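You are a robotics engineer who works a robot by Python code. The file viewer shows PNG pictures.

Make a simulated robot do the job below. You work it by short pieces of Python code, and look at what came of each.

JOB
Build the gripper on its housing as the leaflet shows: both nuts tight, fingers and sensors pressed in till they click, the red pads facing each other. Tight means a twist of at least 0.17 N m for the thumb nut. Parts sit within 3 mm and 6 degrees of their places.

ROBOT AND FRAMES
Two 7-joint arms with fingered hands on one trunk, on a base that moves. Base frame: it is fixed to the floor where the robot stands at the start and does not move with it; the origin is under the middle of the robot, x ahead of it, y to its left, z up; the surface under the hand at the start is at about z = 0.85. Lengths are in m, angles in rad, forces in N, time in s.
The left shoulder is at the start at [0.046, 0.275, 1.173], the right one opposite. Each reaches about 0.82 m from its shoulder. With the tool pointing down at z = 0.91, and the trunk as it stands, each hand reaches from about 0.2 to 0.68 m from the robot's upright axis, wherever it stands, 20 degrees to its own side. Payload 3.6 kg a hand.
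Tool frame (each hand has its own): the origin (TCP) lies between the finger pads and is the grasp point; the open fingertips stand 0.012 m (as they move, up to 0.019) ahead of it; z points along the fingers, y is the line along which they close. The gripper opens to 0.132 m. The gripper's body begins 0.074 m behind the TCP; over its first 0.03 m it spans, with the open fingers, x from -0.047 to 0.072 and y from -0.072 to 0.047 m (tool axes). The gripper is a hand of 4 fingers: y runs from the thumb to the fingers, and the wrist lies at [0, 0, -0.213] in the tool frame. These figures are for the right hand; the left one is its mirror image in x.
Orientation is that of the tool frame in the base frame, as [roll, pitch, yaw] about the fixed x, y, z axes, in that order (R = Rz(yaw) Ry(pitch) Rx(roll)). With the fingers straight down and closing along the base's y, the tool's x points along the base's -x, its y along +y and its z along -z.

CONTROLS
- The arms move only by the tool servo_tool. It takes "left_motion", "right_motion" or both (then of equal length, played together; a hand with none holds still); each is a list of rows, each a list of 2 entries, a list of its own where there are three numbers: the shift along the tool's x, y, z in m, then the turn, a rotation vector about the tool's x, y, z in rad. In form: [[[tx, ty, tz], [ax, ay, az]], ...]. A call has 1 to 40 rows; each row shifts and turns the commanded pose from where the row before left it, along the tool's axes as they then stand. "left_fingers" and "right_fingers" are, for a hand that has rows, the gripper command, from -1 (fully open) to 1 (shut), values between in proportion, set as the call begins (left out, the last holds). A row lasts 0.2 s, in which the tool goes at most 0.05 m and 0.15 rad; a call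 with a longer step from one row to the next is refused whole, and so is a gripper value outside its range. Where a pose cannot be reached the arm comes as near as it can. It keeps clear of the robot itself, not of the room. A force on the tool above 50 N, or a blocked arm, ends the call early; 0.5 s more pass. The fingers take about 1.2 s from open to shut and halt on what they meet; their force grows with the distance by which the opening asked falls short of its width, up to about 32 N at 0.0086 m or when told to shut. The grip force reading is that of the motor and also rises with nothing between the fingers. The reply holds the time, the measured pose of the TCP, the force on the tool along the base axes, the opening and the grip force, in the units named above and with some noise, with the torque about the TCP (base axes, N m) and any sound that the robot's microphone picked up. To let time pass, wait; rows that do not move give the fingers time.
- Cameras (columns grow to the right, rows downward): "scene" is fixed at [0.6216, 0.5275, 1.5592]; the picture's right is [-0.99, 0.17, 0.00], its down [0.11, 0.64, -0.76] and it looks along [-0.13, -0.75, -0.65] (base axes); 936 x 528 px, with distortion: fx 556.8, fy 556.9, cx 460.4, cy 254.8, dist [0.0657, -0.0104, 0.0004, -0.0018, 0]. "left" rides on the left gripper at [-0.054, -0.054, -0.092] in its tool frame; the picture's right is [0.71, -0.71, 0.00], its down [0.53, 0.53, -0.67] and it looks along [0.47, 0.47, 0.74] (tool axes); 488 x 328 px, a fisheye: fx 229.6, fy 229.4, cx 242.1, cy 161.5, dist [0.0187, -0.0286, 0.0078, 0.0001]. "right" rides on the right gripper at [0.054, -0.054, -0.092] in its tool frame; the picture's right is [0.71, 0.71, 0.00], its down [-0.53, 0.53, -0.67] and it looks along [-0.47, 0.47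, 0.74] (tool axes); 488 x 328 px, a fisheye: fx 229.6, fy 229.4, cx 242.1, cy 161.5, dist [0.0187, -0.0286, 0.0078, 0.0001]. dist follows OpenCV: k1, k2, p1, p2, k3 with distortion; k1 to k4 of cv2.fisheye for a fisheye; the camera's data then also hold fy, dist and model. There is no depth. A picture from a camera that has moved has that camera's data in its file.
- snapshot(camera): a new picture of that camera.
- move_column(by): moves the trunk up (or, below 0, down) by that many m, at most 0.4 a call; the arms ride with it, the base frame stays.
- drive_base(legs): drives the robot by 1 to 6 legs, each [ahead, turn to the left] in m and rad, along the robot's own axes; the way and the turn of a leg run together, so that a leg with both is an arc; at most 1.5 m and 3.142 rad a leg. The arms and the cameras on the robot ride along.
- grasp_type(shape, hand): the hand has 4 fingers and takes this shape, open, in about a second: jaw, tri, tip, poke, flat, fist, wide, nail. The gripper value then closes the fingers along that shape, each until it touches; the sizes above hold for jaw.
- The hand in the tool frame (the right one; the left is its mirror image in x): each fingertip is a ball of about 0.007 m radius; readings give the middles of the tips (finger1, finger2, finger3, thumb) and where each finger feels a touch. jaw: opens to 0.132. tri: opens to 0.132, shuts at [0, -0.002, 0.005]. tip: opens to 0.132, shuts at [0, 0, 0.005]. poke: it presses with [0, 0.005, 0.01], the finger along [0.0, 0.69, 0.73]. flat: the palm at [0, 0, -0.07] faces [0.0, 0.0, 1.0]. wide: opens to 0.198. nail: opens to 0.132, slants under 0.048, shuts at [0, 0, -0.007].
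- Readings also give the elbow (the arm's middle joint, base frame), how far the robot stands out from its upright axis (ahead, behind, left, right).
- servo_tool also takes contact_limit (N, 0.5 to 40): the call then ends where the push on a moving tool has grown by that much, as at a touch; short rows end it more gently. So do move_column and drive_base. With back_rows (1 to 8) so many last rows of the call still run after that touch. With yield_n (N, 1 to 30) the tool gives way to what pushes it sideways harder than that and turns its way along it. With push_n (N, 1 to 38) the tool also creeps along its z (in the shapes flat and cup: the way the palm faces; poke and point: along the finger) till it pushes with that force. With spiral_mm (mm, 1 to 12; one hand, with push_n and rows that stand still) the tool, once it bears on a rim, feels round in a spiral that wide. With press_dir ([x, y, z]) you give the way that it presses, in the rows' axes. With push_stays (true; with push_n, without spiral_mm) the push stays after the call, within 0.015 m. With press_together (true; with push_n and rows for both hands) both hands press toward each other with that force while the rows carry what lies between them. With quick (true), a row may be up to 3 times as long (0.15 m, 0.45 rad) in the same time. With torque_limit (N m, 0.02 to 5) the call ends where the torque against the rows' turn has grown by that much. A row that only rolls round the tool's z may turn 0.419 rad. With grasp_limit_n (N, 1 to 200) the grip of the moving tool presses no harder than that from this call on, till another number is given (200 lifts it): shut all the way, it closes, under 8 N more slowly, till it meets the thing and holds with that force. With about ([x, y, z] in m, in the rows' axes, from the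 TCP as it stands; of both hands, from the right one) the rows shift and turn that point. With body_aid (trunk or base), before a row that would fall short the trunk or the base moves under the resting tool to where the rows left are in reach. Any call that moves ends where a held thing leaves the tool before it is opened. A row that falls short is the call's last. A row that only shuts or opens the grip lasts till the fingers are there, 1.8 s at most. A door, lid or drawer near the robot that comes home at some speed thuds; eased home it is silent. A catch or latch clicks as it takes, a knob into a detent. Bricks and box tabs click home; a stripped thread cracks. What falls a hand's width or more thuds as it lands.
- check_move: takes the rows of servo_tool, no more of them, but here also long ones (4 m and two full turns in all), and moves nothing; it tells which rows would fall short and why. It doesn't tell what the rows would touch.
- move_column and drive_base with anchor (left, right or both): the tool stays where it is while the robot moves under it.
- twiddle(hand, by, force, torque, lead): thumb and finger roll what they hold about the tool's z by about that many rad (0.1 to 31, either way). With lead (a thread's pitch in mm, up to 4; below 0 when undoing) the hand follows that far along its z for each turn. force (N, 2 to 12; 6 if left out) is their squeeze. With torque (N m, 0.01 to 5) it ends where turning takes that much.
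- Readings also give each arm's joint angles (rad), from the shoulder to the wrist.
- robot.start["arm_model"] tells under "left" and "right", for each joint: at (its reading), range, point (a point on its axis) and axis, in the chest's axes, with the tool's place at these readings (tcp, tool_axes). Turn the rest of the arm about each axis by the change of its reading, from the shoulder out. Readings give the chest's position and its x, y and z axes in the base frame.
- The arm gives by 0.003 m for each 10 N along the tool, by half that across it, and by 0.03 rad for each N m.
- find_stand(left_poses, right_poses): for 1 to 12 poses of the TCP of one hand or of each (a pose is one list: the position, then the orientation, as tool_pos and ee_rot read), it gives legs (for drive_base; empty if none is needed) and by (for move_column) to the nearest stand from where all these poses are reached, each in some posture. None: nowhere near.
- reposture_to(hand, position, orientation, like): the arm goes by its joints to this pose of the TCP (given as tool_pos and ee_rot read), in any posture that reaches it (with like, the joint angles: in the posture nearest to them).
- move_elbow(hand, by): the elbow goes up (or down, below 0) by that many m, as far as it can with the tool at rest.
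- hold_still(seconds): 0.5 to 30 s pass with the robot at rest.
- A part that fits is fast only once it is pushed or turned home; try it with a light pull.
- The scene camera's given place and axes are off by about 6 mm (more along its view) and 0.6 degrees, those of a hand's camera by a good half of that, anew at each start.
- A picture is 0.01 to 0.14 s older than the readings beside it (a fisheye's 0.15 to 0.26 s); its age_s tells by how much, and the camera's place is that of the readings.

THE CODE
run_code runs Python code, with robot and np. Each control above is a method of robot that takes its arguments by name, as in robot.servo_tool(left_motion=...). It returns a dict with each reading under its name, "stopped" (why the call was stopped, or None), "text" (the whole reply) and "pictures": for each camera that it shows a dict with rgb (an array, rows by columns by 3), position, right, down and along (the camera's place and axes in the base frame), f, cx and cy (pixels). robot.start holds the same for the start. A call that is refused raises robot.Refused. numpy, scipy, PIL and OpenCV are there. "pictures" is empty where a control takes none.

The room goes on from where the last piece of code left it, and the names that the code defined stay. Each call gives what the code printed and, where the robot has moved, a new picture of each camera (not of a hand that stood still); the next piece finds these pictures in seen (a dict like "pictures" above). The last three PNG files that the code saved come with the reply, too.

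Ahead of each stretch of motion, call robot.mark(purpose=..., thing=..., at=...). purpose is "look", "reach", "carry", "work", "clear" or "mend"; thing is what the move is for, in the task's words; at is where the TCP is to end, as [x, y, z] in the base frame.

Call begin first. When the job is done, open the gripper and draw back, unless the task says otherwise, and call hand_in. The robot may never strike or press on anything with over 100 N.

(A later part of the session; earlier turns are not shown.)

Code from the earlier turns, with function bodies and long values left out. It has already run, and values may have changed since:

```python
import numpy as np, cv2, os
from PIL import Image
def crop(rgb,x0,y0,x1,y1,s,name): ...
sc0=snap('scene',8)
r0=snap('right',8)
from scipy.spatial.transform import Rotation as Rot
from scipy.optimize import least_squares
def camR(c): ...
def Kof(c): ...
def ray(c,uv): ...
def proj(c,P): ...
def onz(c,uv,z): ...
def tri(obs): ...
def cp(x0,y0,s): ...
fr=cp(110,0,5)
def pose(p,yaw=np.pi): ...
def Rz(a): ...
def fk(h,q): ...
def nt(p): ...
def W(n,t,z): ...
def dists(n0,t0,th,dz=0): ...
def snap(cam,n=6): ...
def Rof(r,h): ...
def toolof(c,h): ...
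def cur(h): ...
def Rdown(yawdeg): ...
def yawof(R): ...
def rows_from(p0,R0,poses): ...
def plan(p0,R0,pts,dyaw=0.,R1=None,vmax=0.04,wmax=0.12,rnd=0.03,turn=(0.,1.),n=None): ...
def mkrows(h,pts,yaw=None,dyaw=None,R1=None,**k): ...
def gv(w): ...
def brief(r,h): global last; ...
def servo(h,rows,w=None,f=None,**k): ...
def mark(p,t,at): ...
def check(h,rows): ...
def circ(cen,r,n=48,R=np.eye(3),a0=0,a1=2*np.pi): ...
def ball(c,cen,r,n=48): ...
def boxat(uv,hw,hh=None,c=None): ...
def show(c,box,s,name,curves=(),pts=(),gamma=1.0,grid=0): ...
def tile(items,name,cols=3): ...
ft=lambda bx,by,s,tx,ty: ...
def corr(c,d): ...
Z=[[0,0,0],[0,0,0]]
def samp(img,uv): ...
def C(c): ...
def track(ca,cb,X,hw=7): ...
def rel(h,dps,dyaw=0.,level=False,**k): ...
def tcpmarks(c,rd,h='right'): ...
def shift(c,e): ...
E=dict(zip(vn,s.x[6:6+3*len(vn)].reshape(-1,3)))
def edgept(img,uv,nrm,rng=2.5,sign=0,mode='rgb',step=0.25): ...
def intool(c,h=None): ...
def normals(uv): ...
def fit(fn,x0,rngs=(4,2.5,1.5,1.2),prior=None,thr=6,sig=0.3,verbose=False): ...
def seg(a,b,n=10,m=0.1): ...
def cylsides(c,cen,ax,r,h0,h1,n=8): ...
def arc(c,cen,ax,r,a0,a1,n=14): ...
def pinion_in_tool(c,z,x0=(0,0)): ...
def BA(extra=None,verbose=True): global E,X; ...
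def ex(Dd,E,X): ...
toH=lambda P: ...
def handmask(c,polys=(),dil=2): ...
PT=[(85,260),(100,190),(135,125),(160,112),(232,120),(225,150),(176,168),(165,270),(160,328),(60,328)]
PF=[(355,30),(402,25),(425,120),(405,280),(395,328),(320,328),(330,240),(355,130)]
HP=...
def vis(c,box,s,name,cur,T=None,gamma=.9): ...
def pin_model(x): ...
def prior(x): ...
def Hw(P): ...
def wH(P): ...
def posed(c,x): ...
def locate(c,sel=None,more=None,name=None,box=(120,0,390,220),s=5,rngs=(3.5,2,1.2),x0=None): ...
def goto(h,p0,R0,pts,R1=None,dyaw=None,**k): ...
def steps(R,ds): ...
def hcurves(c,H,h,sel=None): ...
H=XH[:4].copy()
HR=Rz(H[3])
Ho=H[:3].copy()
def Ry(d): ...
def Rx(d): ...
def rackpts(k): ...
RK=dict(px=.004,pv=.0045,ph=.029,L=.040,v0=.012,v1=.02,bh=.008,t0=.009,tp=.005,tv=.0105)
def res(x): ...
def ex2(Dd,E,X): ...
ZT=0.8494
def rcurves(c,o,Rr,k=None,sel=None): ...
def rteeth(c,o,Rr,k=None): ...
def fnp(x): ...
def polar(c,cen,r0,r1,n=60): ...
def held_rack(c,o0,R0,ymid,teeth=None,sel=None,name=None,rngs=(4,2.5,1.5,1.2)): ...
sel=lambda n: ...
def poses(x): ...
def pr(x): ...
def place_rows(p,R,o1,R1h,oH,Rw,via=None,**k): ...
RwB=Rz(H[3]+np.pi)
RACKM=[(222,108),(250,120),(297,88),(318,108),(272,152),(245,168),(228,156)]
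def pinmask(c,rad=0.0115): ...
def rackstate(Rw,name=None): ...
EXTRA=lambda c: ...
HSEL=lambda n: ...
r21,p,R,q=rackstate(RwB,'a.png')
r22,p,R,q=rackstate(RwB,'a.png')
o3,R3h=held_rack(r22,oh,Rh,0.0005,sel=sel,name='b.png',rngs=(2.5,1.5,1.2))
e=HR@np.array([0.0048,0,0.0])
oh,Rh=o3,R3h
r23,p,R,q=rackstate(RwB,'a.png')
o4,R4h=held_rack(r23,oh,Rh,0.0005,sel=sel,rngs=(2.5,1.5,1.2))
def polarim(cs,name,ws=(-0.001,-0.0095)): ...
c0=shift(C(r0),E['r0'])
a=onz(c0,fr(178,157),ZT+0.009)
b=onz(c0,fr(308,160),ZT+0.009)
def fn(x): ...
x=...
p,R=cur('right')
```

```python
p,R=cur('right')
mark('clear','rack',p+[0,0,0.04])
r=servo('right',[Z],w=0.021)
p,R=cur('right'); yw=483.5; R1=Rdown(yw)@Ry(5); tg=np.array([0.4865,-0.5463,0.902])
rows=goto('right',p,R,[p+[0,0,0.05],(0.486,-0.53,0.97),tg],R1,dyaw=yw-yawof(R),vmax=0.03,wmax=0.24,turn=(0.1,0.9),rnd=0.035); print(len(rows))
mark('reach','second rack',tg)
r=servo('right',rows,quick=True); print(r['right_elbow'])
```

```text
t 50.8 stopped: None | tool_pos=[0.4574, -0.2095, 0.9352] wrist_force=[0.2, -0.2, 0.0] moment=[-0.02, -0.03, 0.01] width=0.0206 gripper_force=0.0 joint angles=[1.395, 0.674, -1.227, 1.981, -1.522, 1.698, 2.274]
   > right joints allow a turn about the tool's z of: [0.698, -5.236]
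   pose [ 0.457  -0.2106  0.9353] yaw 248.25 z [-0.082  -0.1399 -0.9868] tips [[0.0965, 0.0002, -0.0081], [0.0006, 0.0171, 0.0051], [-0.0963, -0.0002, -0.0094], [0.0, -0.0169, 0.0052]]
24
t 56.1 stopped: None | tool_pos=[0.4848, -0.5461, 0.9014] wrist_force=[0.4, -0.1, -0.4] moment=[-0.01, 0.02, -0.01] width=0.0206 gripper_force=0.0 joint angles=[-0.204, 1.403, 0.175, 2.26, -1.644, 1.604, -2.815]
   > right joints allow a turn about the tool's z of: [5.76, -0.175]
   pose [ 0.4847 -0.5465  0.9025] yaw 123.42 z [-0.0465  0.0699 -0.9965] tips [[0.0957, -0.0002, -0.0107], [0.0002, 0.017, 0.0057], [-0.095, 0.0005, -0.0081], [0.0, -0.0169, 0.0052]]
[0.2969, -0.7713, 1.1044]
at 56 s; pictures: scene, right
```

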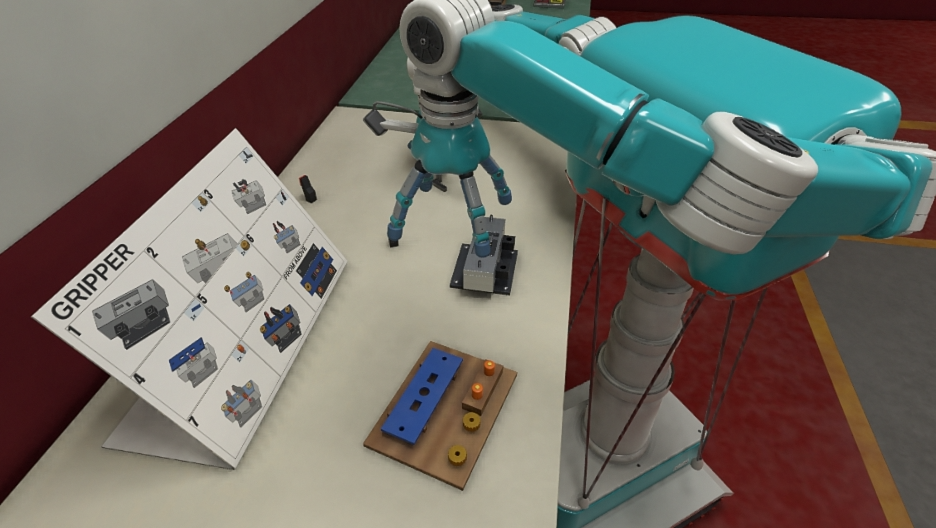

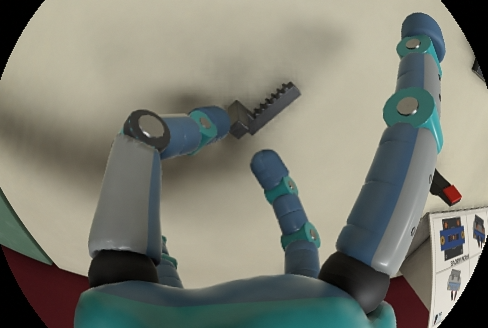

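```python
r24=snap('right',10); l24=snap('left'); handmask(r24,[PT],dil=1)
def table_rack(c,x0,rngs=(5,3,1.5,1.2),name='a.png'):
    def fn(x): return [(c,uv,o) for n,uv,o in rcurves(C(c),np.array(x[:3]),Rz(x[3]),sel=lambda n:n not in('p_vert','p_vertR'))]
    x,sd,T=fit(fn,x0,rngs=rngs,prior=lambda x:np.array([(x[2]-ZT)/0.0006]),verbose=True); print(x[:3],np.degrees(x[3]),sd*1000)
    vis(c,(200,45,350,185),8,name,[uv for _,uv,_ in fn(x)],T,gamma=.7); return x
xA=table_rack(r24,[0.4865,-0.5463,ZT,np.radians(123.5)])
show(l24,(360,20,430,80),14,'b.png');
```

```text
n 86 median|r| 0.19 rms 0.47
[ 0.4847 -0.5469  0.85  ] 122.3580628920147 [0.1316 0.0453 0.23   2.8184]
at 56 s; pictures: a.png, b.png
```

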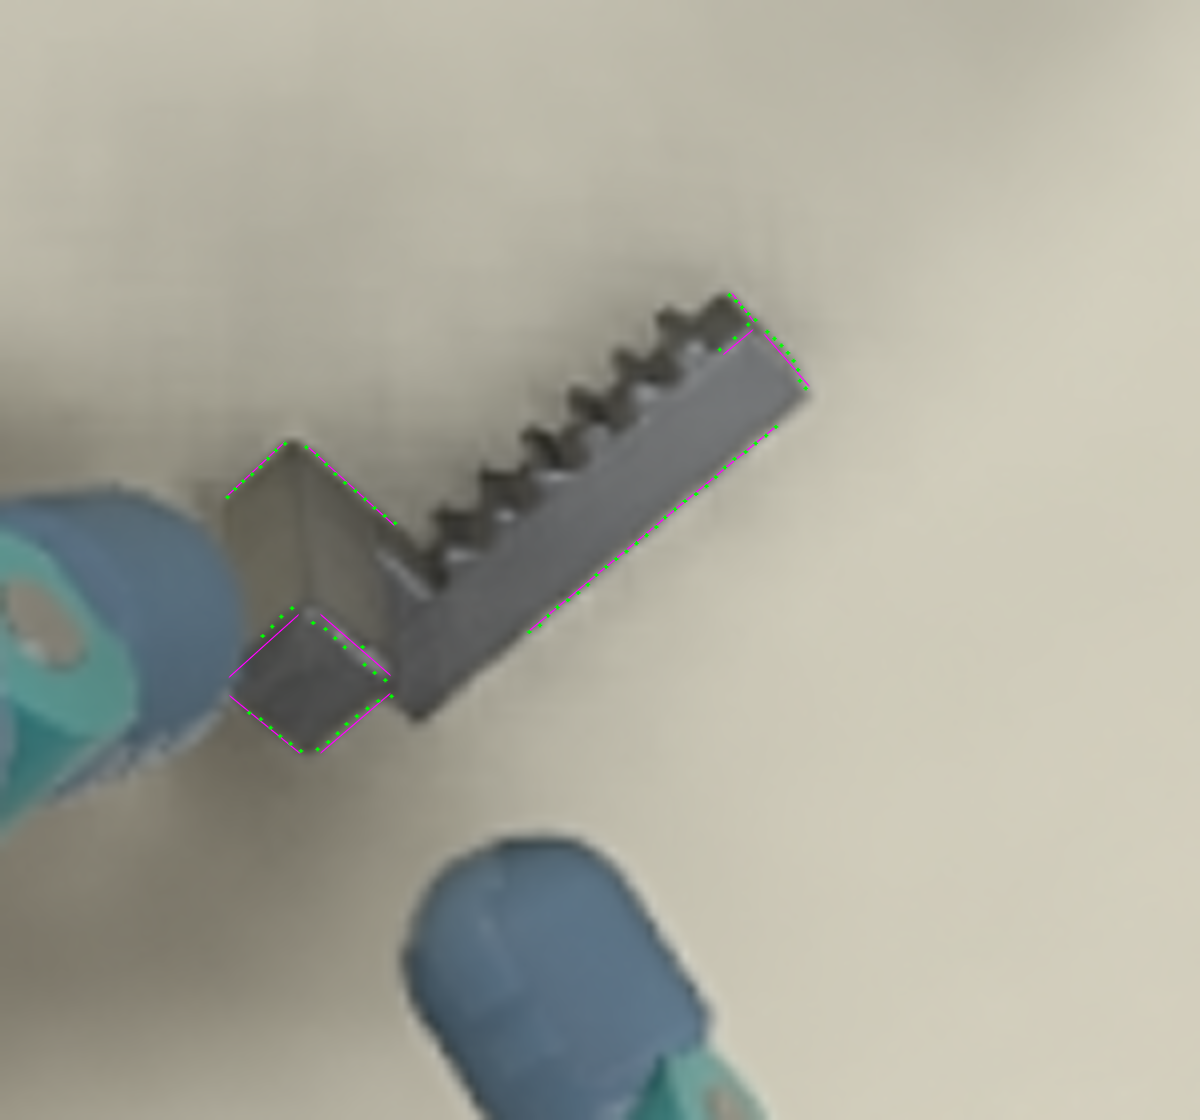

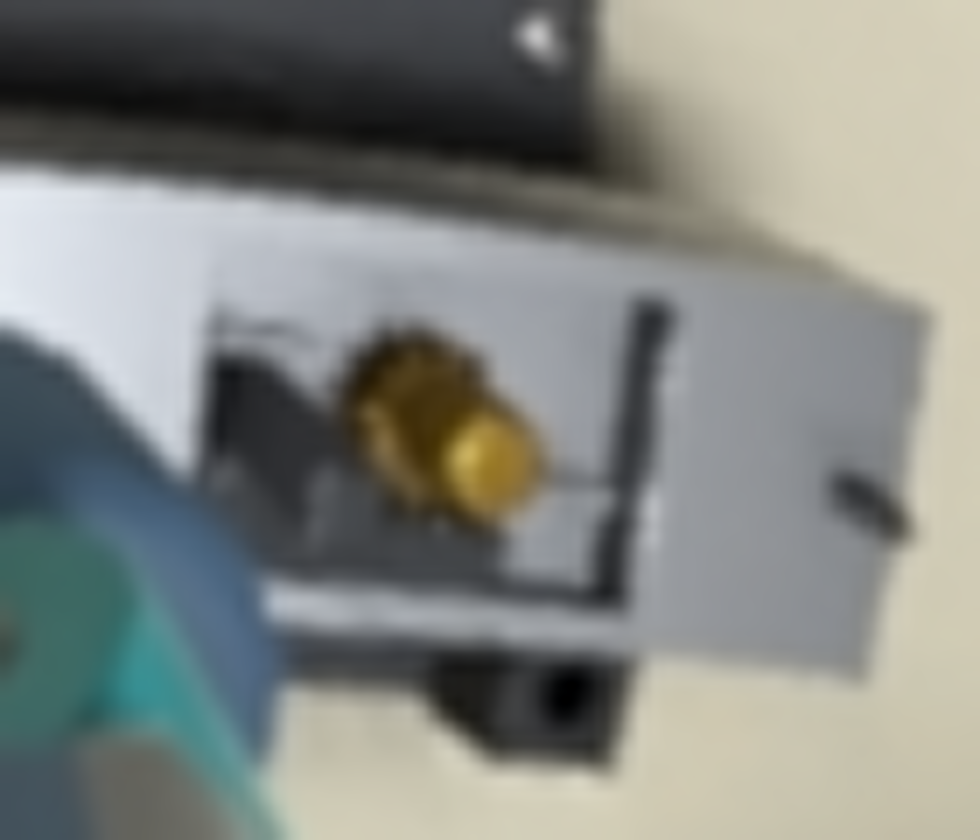

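```python
p,R=toolof(r24,'right')
R1=Rdown(np.degrees(xA[3]))@Ry(5); tg=np.array([xA[0],xA[1],xA[2]+RK['ph']-0.0065])-R1@[0,0,0.005]
mark('reach','second rack',tg)
r=servo('right',goto('right',p,R,[tg+[0,0,0.013],tg],R1,vmax=0.005,turn=(0,.5),rnd=0.01),contact_limit=3)
r25=snap('right',8); handmask(r25,[PT],dil=1); x=table_rack(r25,xA,rngs=(4,2.5,1.5,1.2))
p,R=toolof(r25,'right'); oB=R.T@(x[:3]-p); RB=R.T@Rz(x[3]); gq=oB+RB@[0,0,RK['ph']-.006]; print('post in tool',gq)
if not r['stopped'] and abs(gq[0])<0.002 and abs(gq[1])<0.003:
    r=servo('right',[Z],f=1,grasp_limit_n=18)
    if 0.003<r['right_width']<0.011 and r['right_gripper_force']>10:
        p,R=cur('right'); RwA=Rz(H[3]); R1=RwA@RB.T; tg=Hw((-0.0257,0,0.022))-R1@oB; print(tg,yawof(R1))
        rows=goto('right',p,R,[[p[0],p[1],0.975],[tg[0]+.002,tg[1]-.012,0.98],tg],R1,vmax=0.03,turn=(0.15,0.92),rnd=0.045); check('right',rows)
        mark('carry','second rack',tg)
        r=servo('right',rows)
```

```text
t 58.0 stopped: None | tool_pos=[0.4857, -0.5461, 0.8788] wrist_force=[-1.1, -0.3, -0.1] moment=[0.0, 0.01, -0.01] width=0.0206 gripper_force=0.1 joint angles=[-0.202, 1.374, 0.105, 2.244, -1.709, 1.567, -2.815]
   > right joints allow a turn about the tool's z of: [5.934, -0.175]
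   pose [ 0.4851 -0.546   0.8789] yaw 122.41 z [-0.0461  0.0712 -0.9964] tips [[0.0957, -0.0002, -0.0107], [0.0002, 0.017, 0.0057], [-0.095, 0.0005, -0.0081], [0.0, -0.0169, 0.0052]]
n 80 median|r| 0.17 rms 0.42
[ 0.4848 -0.5454  0.8502] 122.23526035324089 [0.1197 0.0385 0.1503 2.6512]
post in tool [0.0003 0.0001 0.0038]
t 59.5 stopped: None | tool_pos=[0.4847, -0.5473, 0.8795] wrist_force=[-0.8, 0.2, -0.5] moment=[0.01, -0.02, -0.02] width=0.0056 gripper_force=17.9 joint angles=[-0.204, 1.375, 0.106, 2.243, -1.707, 1.567, -2.819]
   > right_touch: [-, [0.0002, 0.0054, 0.0051], -, [-0.0004, -0.0049, 0.0053]]
   > right joints allow a turn about the tool's z of: [5.934, -0.175]
   pose [ 0.486  -0.5469  0.879 ] yaw 122.58 z [-0.0467  0.0708 -0.9964] tips [[0.0877, 0.0001, -0.0032], [0.0004, 0.0092, 0.0058], [-0.0845, 0.0004, 0.0001], [-0.0001, -0.0084, 0.0051]]
[ 0.4367 -0.2583  0.9657] 68.9255507030252
15 rows: every row is in reach
right fingertips at the last pose, as now bent (base frame): [[0.47, -0.177, 0.978], [0.446, -0.261, 0.962], [0.407, -0.336, 0.959], [0.43, -0.255, 0.962]]
t 63.0 stopped: None | tool_pos=[0.4387, -0.2583, 0.9658] wrist_force=[-0.4, -0.1, -0.6] moment=[-0.03, 0.02, -0.01] width=0.0056 gripper_force=18.0 joint angles=[1.178, 0.871, -0.92, 2.361, -1.637, 1.74, -0.787]
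   > right_touch: [-, [-0.0003, 0.0052, 0.0053], -, [0.0, -0.0041, 0.0048]]
   > right joints allow a turn about the tool's z of: [3.84, -2.094]
   pose [ 0.4376 -0.2584  0.968 ] yaw 68.51 z [ 0.029   0.0846 -0.996 ] tips [[0.0844, -0.0002, -0.0001], [-0.0005, 0.0081, 0.0047], [-0.0845, 0.0004, 0.0001], [-0.0001, -0.0084, 0.0051]]
at 63 s; pictures: scene, right, a.png
```

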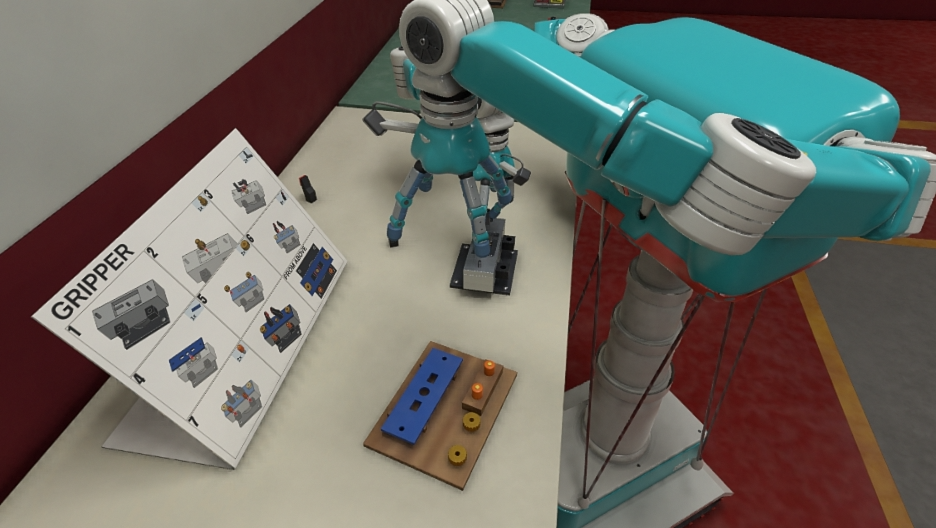

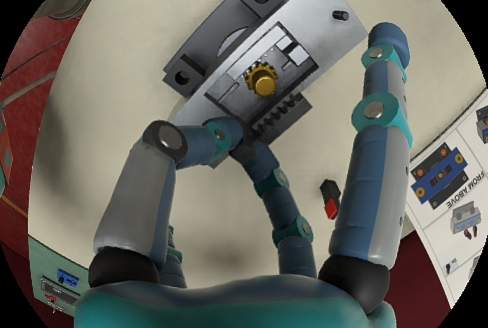

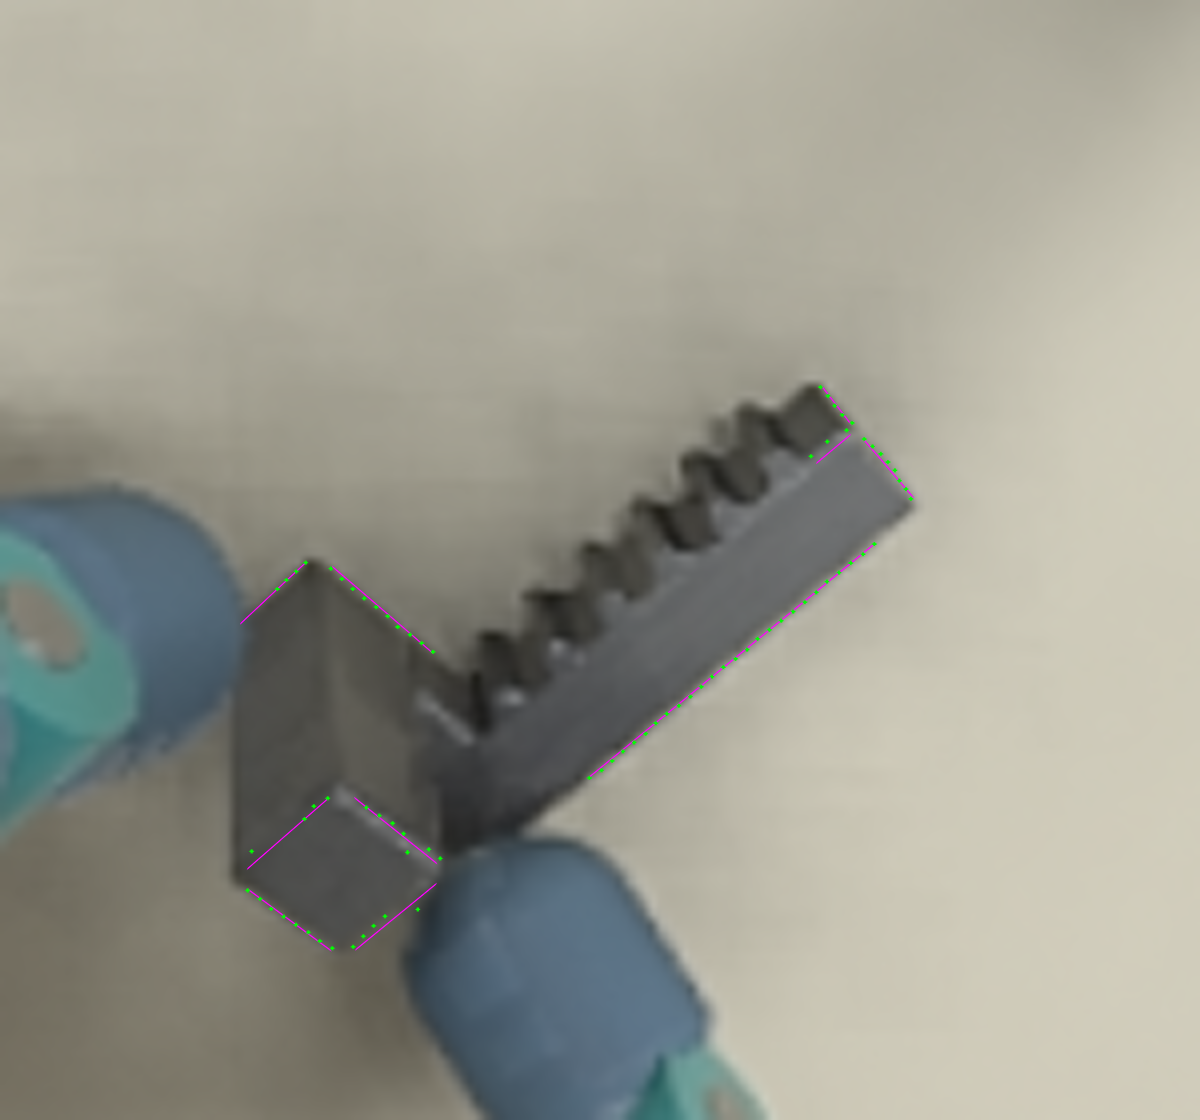

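```python
r26=snap('right',10); show(r26,(170,20,370,190),7,'a.png',[uv for n,uv,o in hcurves(C(r26),H,HP)],gamma=.7);
```

```text
at 63 s; pictures: a.png
```

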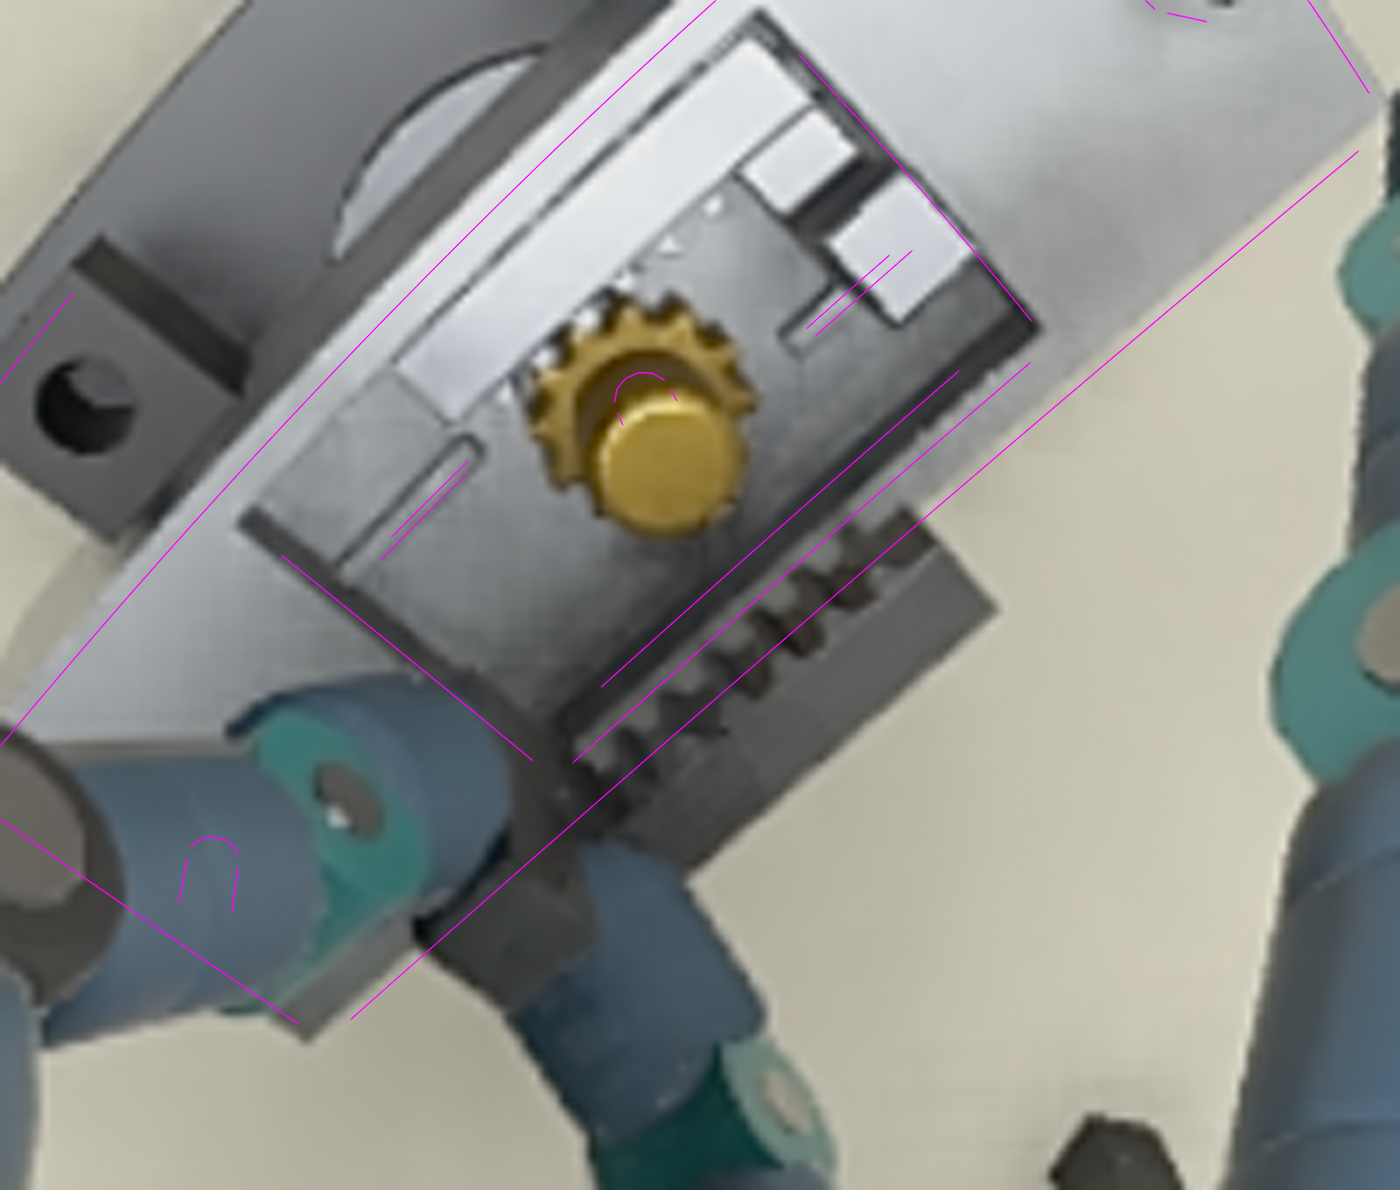

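```python
def hullmask(c,PH,cc=None):
    cc=cc or c.get('cal') or C(c); return cv2.convexHull(np.round(proj(cc,Hw(PH))).astype(np.int32))[:,0].tolist()
def boxpts(u0,u1,v0,v1,w0,w1): return [(u,v,w) for u in (u0,u1) for v in (v0,v1) for w in (w0,w1)]
EXTRA=lambda c:[hullmask(c,boxpts(.019,.032,-.006,.006,-.009,.023))]
HSEL=lambda n:not n.startswith(('pin','rib'))
handmask(r26,[PT,PF,RACKM,pinmask(r26)]+EXTRA(r26))
p,R=locate(r26,sel=HSEL,name='a.png',box=(160,0,380,190),s=6,rngs=(3,2,1.2),x0=np.r_[HR@[0,-0.002,0],0,0,0])
o1,R1h=held_rack(r26,oB,RB,0.0,sel=sel,name='b.png')
print('rack in H',wH(p+R@o1)*1000,np.degrees(Rot.from_matrix(RwA.T@R@R1h).as_rotvec()))
g=cp(170,20,7); cc=r26['cal']
print('first rack: post top',wH(onz(cc,g(900,248),Ho[2]+0.0215))*1000,'end corners',wH(onz(cc,g(395,366),Ho[2]-0.0003))*1000,wH(onz(cc,g(452,424),Ho[2]-0.0003))*1000,'back corner',wH(onz(cc,g(755,36),Ho[2]-0.0003))*1000)
```

```text
n 115 median|r| 0.11 rms 0.22
pose corr mm/mrad [ 2.32 -1.15 -2.55 -0.72  0.14 -0.5 ] sd [0.07 0.08 0.12 1.1  1.09 0.62]
n 73 median|r| 0.15 rms 0.37
in hand [ -0.03  -1.19  -0.52 -23.19 -39.04 -13.29] [0.17 0.18 0.29 3.49 4.61 4.97]
rack in H [-26.6206  -2.8373  22.3554] [-1.2124  2.0157  0.2248]
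first rack: post top [26.4676  3.0977 21.5   ] end corners [-12.1751  19.6648  -0.3   ] [-12.7552  12.0381  -0.3   ] back corner [31.4987 18.7393 -0.3   ]
at 63 s; pictures: a.png, b.png
```

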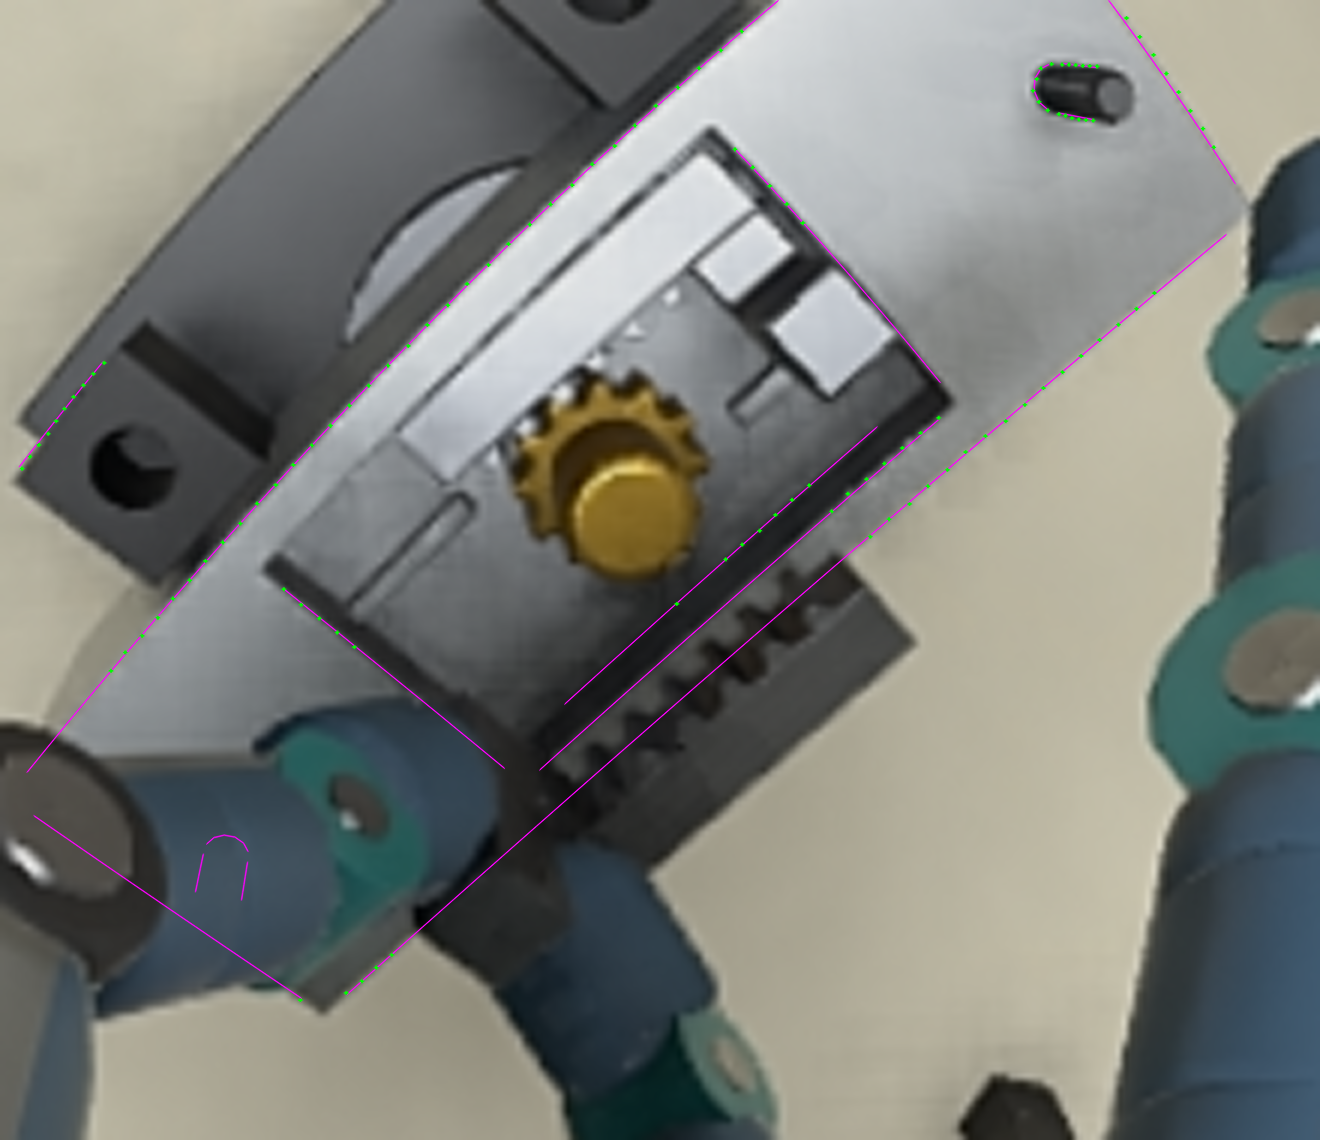

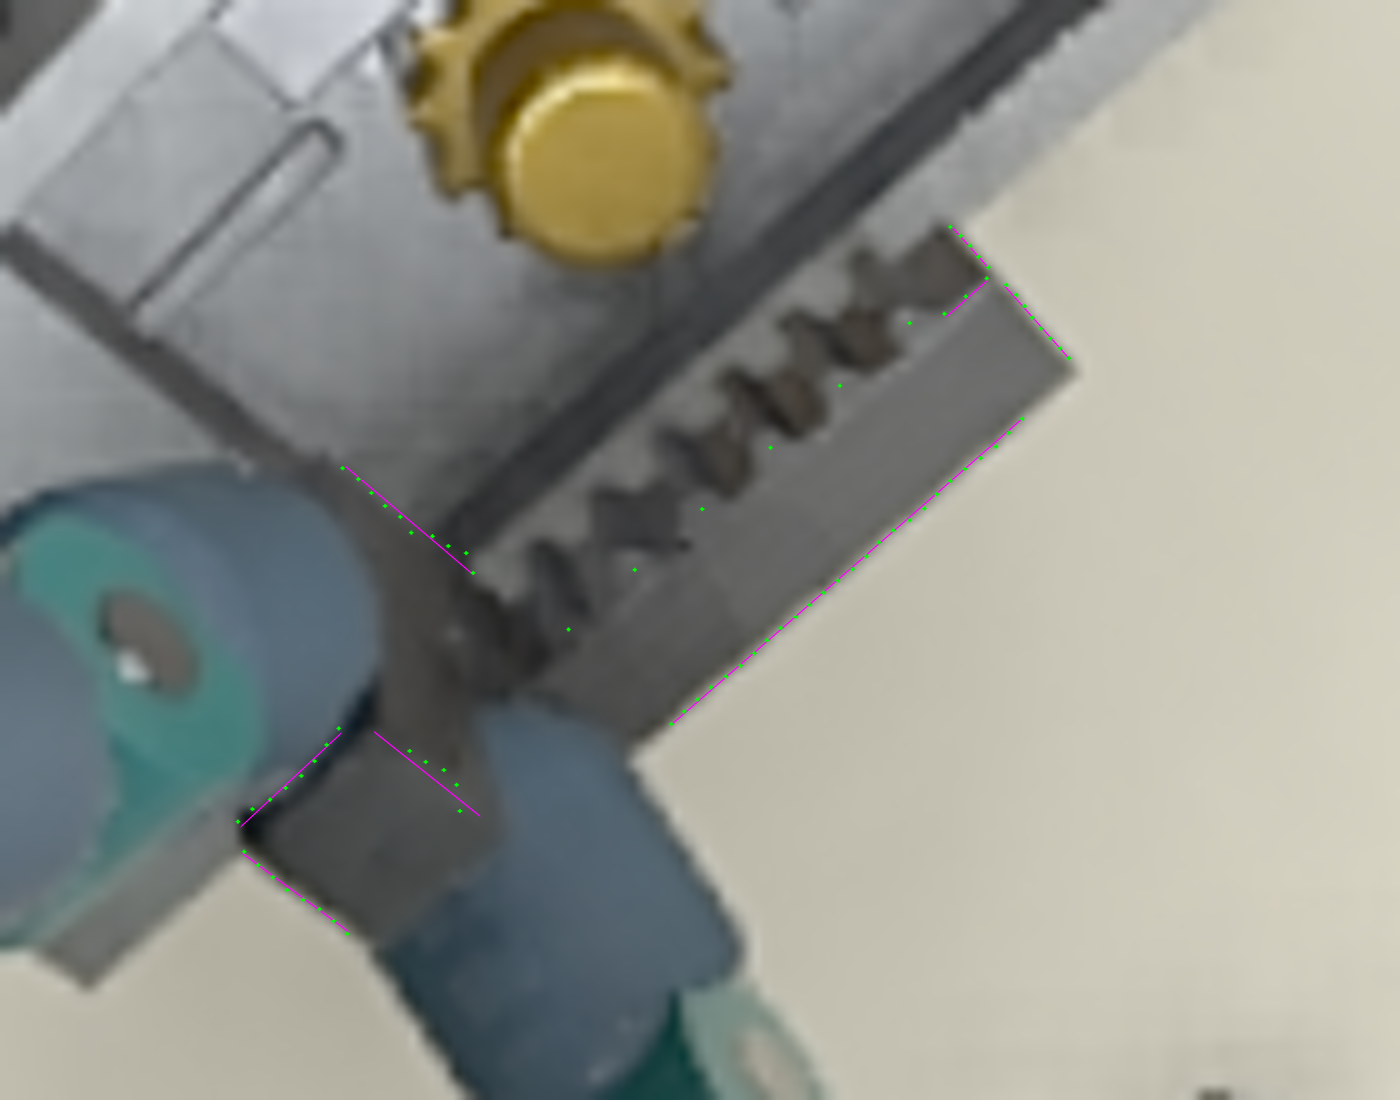

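```python
def rackwire(o,Rr):
    k=RK; px,pv,ph,L,v0,v1,bh=[k[n] for n in ('px','pv','ph','L','v0','v1','bh')]
    ps=[[(px,pv,ph),(px,-pv,ph),(-px,-pv,ph),(-px,pv,ph),(px,pv,ph)],[(-px,-v0,bh),(L,-v0,bh),(L,-v1,bh),(-px,-v1,bh),(-px,-pv,bh),(px,-pv,bh),(px,-v0,bh)],[(px,-pv,bh),(px,-pv,ph)],[(-px,-pv,bh),(-px,-pv,ph)],[(px,pv,0),(px,pv,ph)],[(px,pv,0),(px,-v0,0)]]
    return [np.concatenate([seg(a,b,6,0) for a,b in zip(P[:-1],P[1:])])@Rr.T+o for P in ps]
print(wH(cc['position']))
show(r26,(215,12,325,102),13,'a.png',[proj(cc,P) for P in rackwire(Hw((0.027,0,-0.0095)),RwB)]+[proj(cc,circ(Hw((0,0,0.0113)),0.0071))],gamma=1.3);
```

```text
[0.0175 0.0463 0.1427]
at 63 s; pictures: a.png
```

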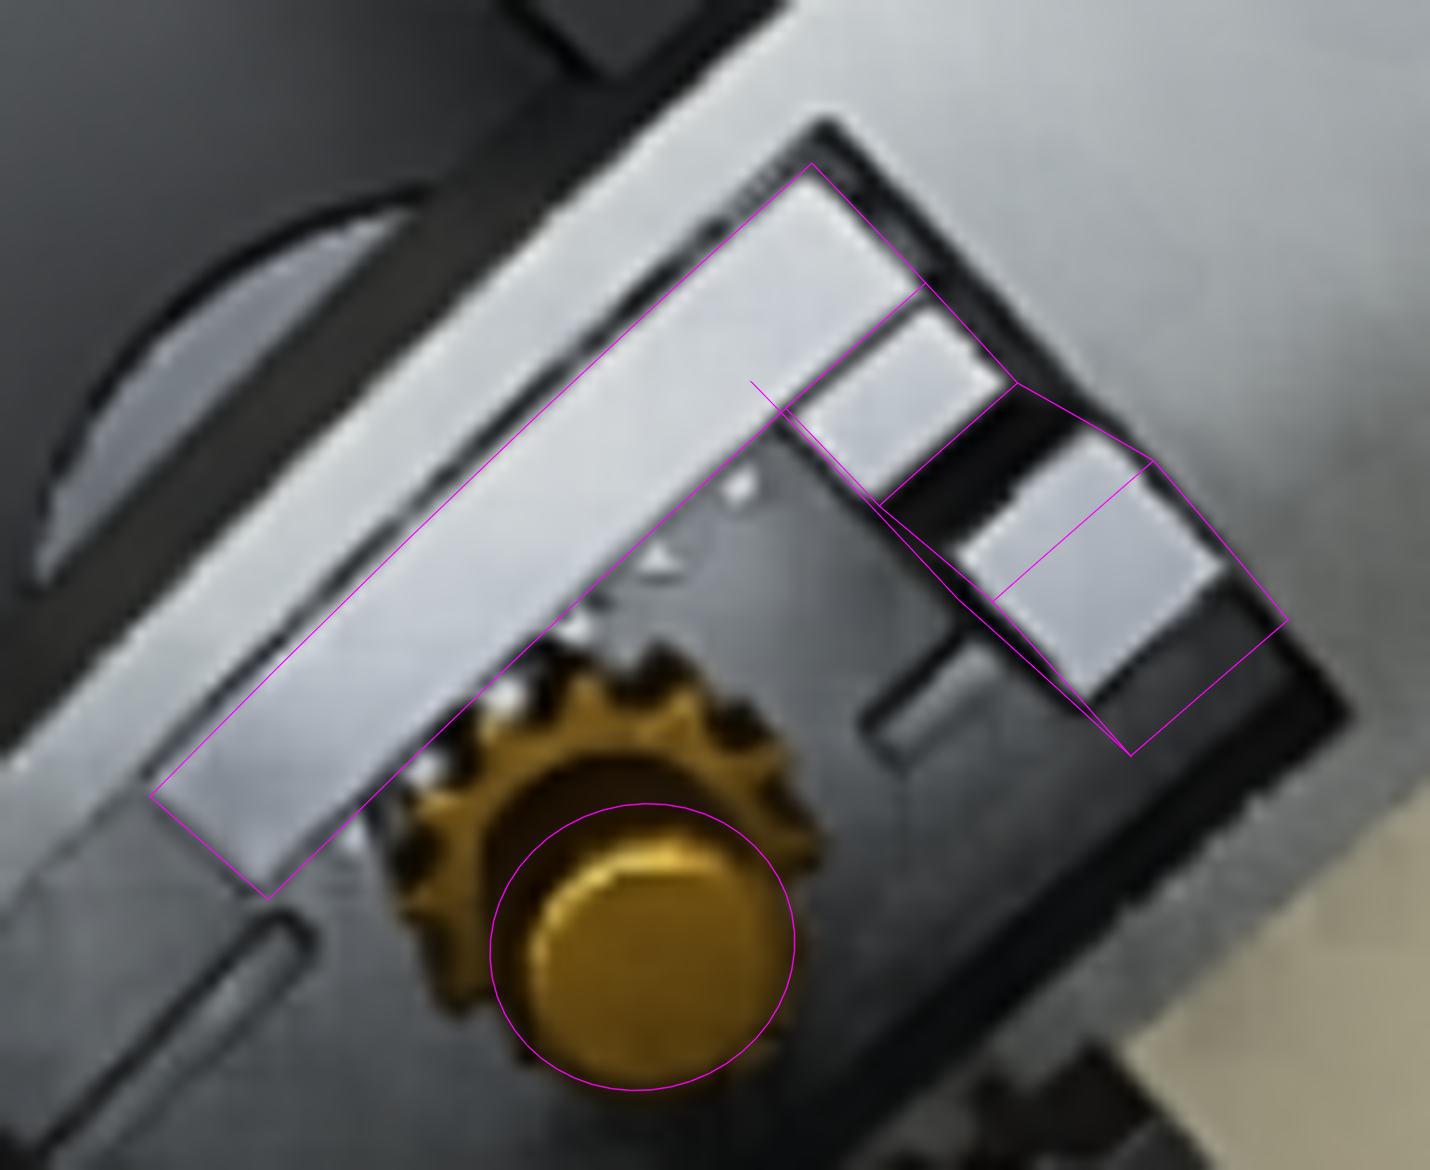

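```python
r26b={k:v for k,v in r26.items() if k!='mask'}
def topcurves(c,o,Rr,ch,ph=None):
    k=RK; px,pv,L,v0,v1,bh=[k[n] for n in ('px','pv','L','v0','v1','bh')]; ph=ph or k['ph']; out=[]
    def loop(P,Ns):
        for a,b,N in zip(P,P[1:]+P[:1],Ns):
            if N: out.append(proj(c,seg(a,b,N,.12)@Rr.T+o))
    a,b=px-ch,pv-ch
    loop([(a,b,ph),(a,-b,ph),(-a,-b,ph),(-a,b,ph)],[8,8,8,8])
    loop([(-a,-v0-ch,bh),(L-ch,-v0-ch,bh),(L-ch,-v1+ch,bh),(-a,-v1+ch,bh)],[24,6,30,6])
    loop([(a,-v0,bh),(a,-pv,bh),(-a,-pv,bh),(-a,-v0,bh)],[5,7,5,0])
    return out
g=cp(215,12,13)
uvs=np.array([g(*q) for q in [(1088,700),(957,553),(1092,433),(1226,567),(805,177),(152,790),(258,885),(868,492),(1003,383)]])
def mp(ch,ph):
    k=RK; px,pv,L,v0,v1,bh=[k[n] for n in ('px','pv','L','v0','v1','bh')]; a,b=px-ch,pv-ch
    return np.array([(a,b,ph),(a,-b,ph),(-a,-b,ph),(-a,b,ph),(-a,-v1+ch,bh),(L-ch,-v1+ch,bh),(L-ch,-v0-ch,bh),(a,-pv,bh),(-a,-pv,bh)])
for free in ('tilt','height'):
    def pose(x): return Hw(x[:3]),RwB@Rot.from_rotvec(x[3:6]).as_matrix()
    def pr(x): return np.r_[(x[6]-0.0003)/0.0002,(x[7]-RK['ph'])/(0.0005 if free=='tilt' else 0.02),x[3:5]/(1 if free=='tilt' else 0.002)]
    s=least_squares(lambda x:np.r_[((proj(cc,mp(x[6],x[7])@pose(x)[1].T+pose(x)[0])-uvs)/.3).ravel(),pr(x)],[0.027,0,-0.0095,0,0,0,0.0003,0.031],x_scale=.001)
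    x,sd,T=fit(lambda x:[(r26b,uv,{}) for uv in topcurves(cc,*pose(x),x[6],x[7])],s.x,rngs=(1.2,1.),prior=pr,verbose=True)
    print(free,round(s.cost,1),x[:3]*1000,np.degrees(x[3:6]),x[6:]*1000,sd*1000)
    if free=='tilt': xt=x.copy()
l26=snap('left',12); cl=C(l26)
l26['cal']=cl
def fn(x): return [(l26,uv,o) for n,uv,o in hcurves(posed(l26,x)[0],H,HP,lambda n:n in('long-1','end-1','pkend-1','long1','stud-1'))]
handmask(l26); x,sd,T=fit(fn,np.zeros(6),rngs=(2,1.5),prior=lambda x:np.r_[x[:3]/0.002,x[3:]/0.001],verbose=True); cl=posed(l26,x)[0]; print(x*1000)
tile([(l24,(365,28,415,70),16,[proj(cl,P) for P in rackwire(*q)]+[proj(cl,circ(Hw((0,0,0.014)),0.0068))],[],.7) for q in ((Hw((0.027,0,-0.0095)),RwB),pose(xt))],'a.png',2)
```

```text
n 115 median|r| 0.16 rms 0.37
tilt 14.1 [26.5462 -1.3818 -9.9554] [ 7.3087 -0.5084 -0.6699] [ 0.1151 29.7401] [0.0895 0.1224 0.5909 8.0964 5.0334 2.9543 0.0323 0.4652]
n 115 median|r| 0.16 rms 0.35
height 16.6 [ 26.8362  -0.1112 -11.0013] [ 0.0357 -0.1362 -0.4243] [ 0.0239 23.6114] [0.06   0.1092 0.4256 1.9866 1.9641 2.5434 0.0299 0.248 ]
n 62 median|r| 0.11 rms 0.3
[-0.0011 -1.1458  0.0807 -0.0288  0.0074  0.3313]
at 63 s; pictures: a.png
```

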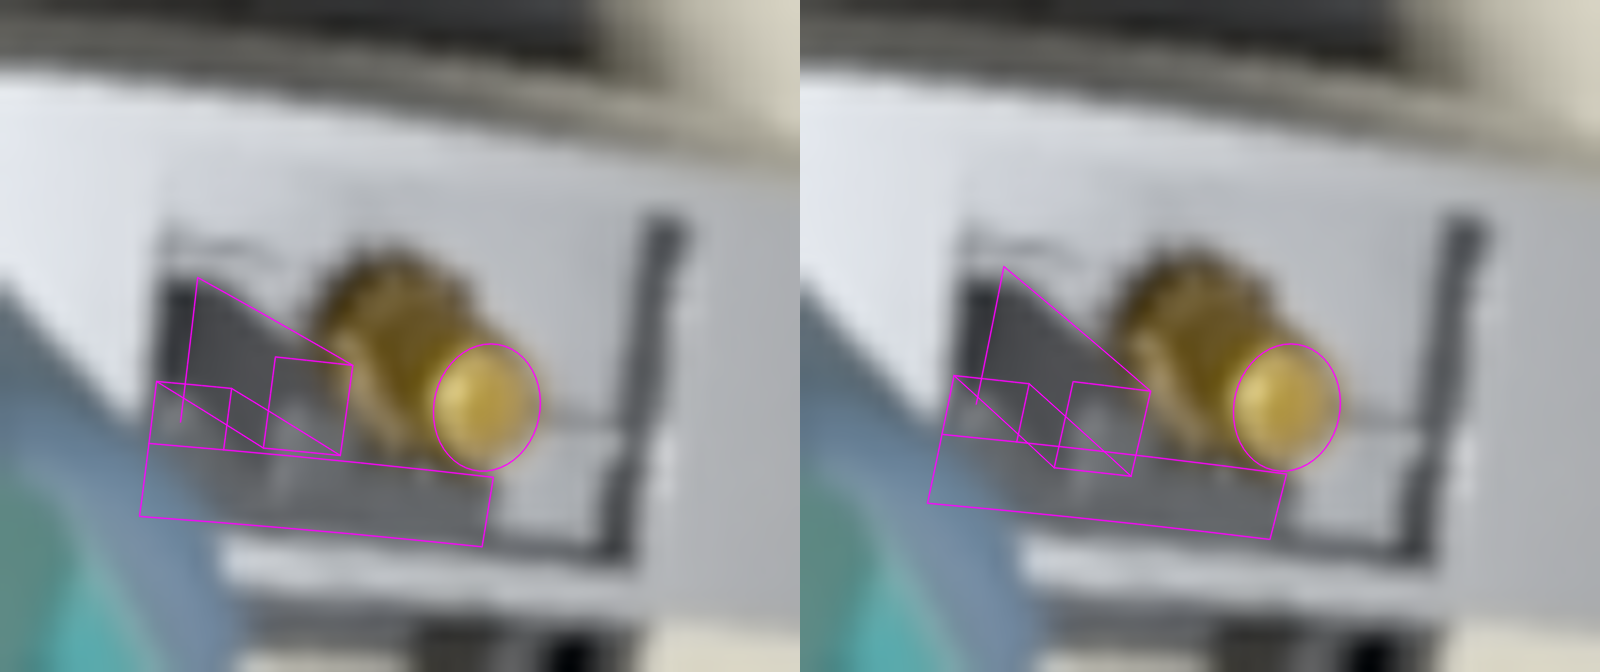

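```python
p,R=r26['p'],r26['R']
rows,tg=place_rows(p,R,o1,R1h,(-0.026,-0.0003,0.003),RwA,via=[(0,0,0.012)],vmax=0.005,turn=(0,.5),rnd=0.006)
mark('carry','second rack',tg-[0,0,0.0125])
r=servo('right',rows,contact_limit=2.5)
```

```text
t 64.5 stopped: None | tool_pos=[0.4364, -0.2579, 0.9482] wrist_force=[0.2, -0.5, -0.9] moment=[0.03, 0.03, 0.0] width=0.0056 gripper_force=18.0 joint angles=[1.122, 0.878, -0.941, 2.381, -1.709, 1.696, -0.803]
   > right_touch: [-, [-0.0003, 0.005, 0.005], -, [-0.0001, -0.0051, 0.0046]]
   > right joints allow a turn about the tool's z of: [3.84, -2.094]
   pose [ 0.4369 -0.2576  0.9483] yaw 68.46 z [ 0.0245  0.1188 -0.9926] tips [[0.0844, -0.0002, -0.0001], [-0.0005, 0.0081, 0.0047], [-0.0845, 0.0004, 0.0001], [-0.0001, -0.0084, 0.0051]]
at 65 s; pictures: scene, right
```

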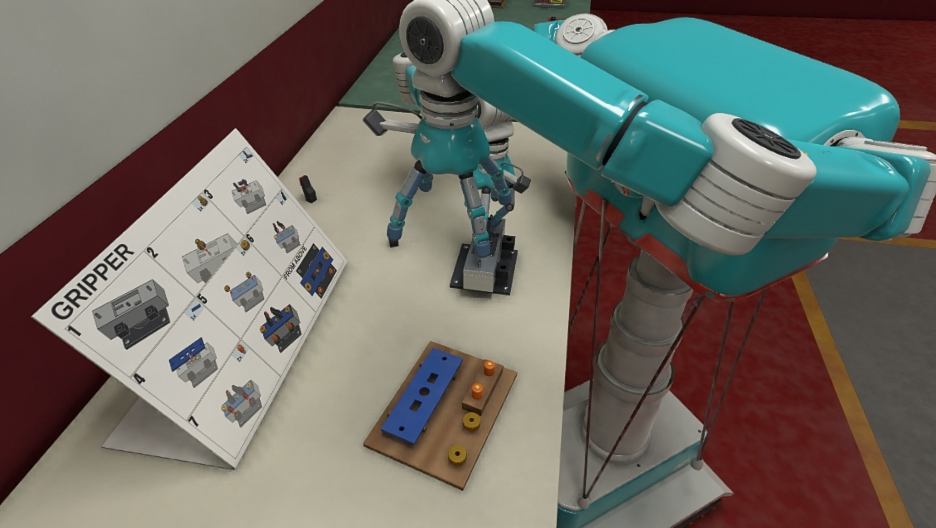

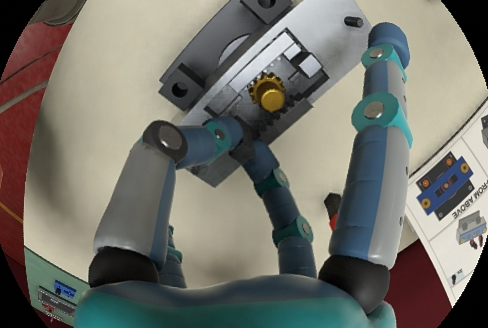

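```python
oh,Rh=o1,R1h
X0C=np.r_[0.0023,-0.001,-0.002,0,0,0]
def rackstate(Rw,name=None):
    c=snap('right',8); handmask(c,[PT,PF,RACKM,pinmask(c)]+EXTRA(c)); p,R=locate(c,sel=HSEL,name=name,box=(160,0,380,190),s=6,x0=X0C)
    q=wH(p+R@oh); print('rack in H',q*1000,np.degrees(Rot.from_matrix(Rw.T@R@Rh).as_rotvec())); return c,p,R,q
r27,p,R,q=rackstate(RwA,'a.png')
o2,R2h=held_rack(r27,o1,R1h,0.0,sel=sel,name='b.png',rngs=(1.5,1.2))
print('rack in H',wH(p+R@o2)*1000,np.degrees(Rot.from_matrix(RwA.T@R@R2h).as_rotvec()))
```

```text
n 108 median|r| 0.12 rms 0.22
pose corr mm/mrad [ 1.15 -1.27 -0.38 -0.26 -0.36  0.18] sd [0.05 0.07 0.08 1.03 1.08 0.6 ]
rack in H [-25.819   -0.3063   4.8299] [-0.2861  0.2369  0.3098]
n 67 median|r| 0.14 rms 0.27
in hand [  0.29  -0.1   -0.43   2.62 -11.08   2.06] [0.16 0.17 0.27 3.55 3.53 4.79]
rack in H [-25.8606  -0.1394   5.3003] [-0.1197  0.873   0.225 ]
at 65 s; pictures: a.png, b.png
```

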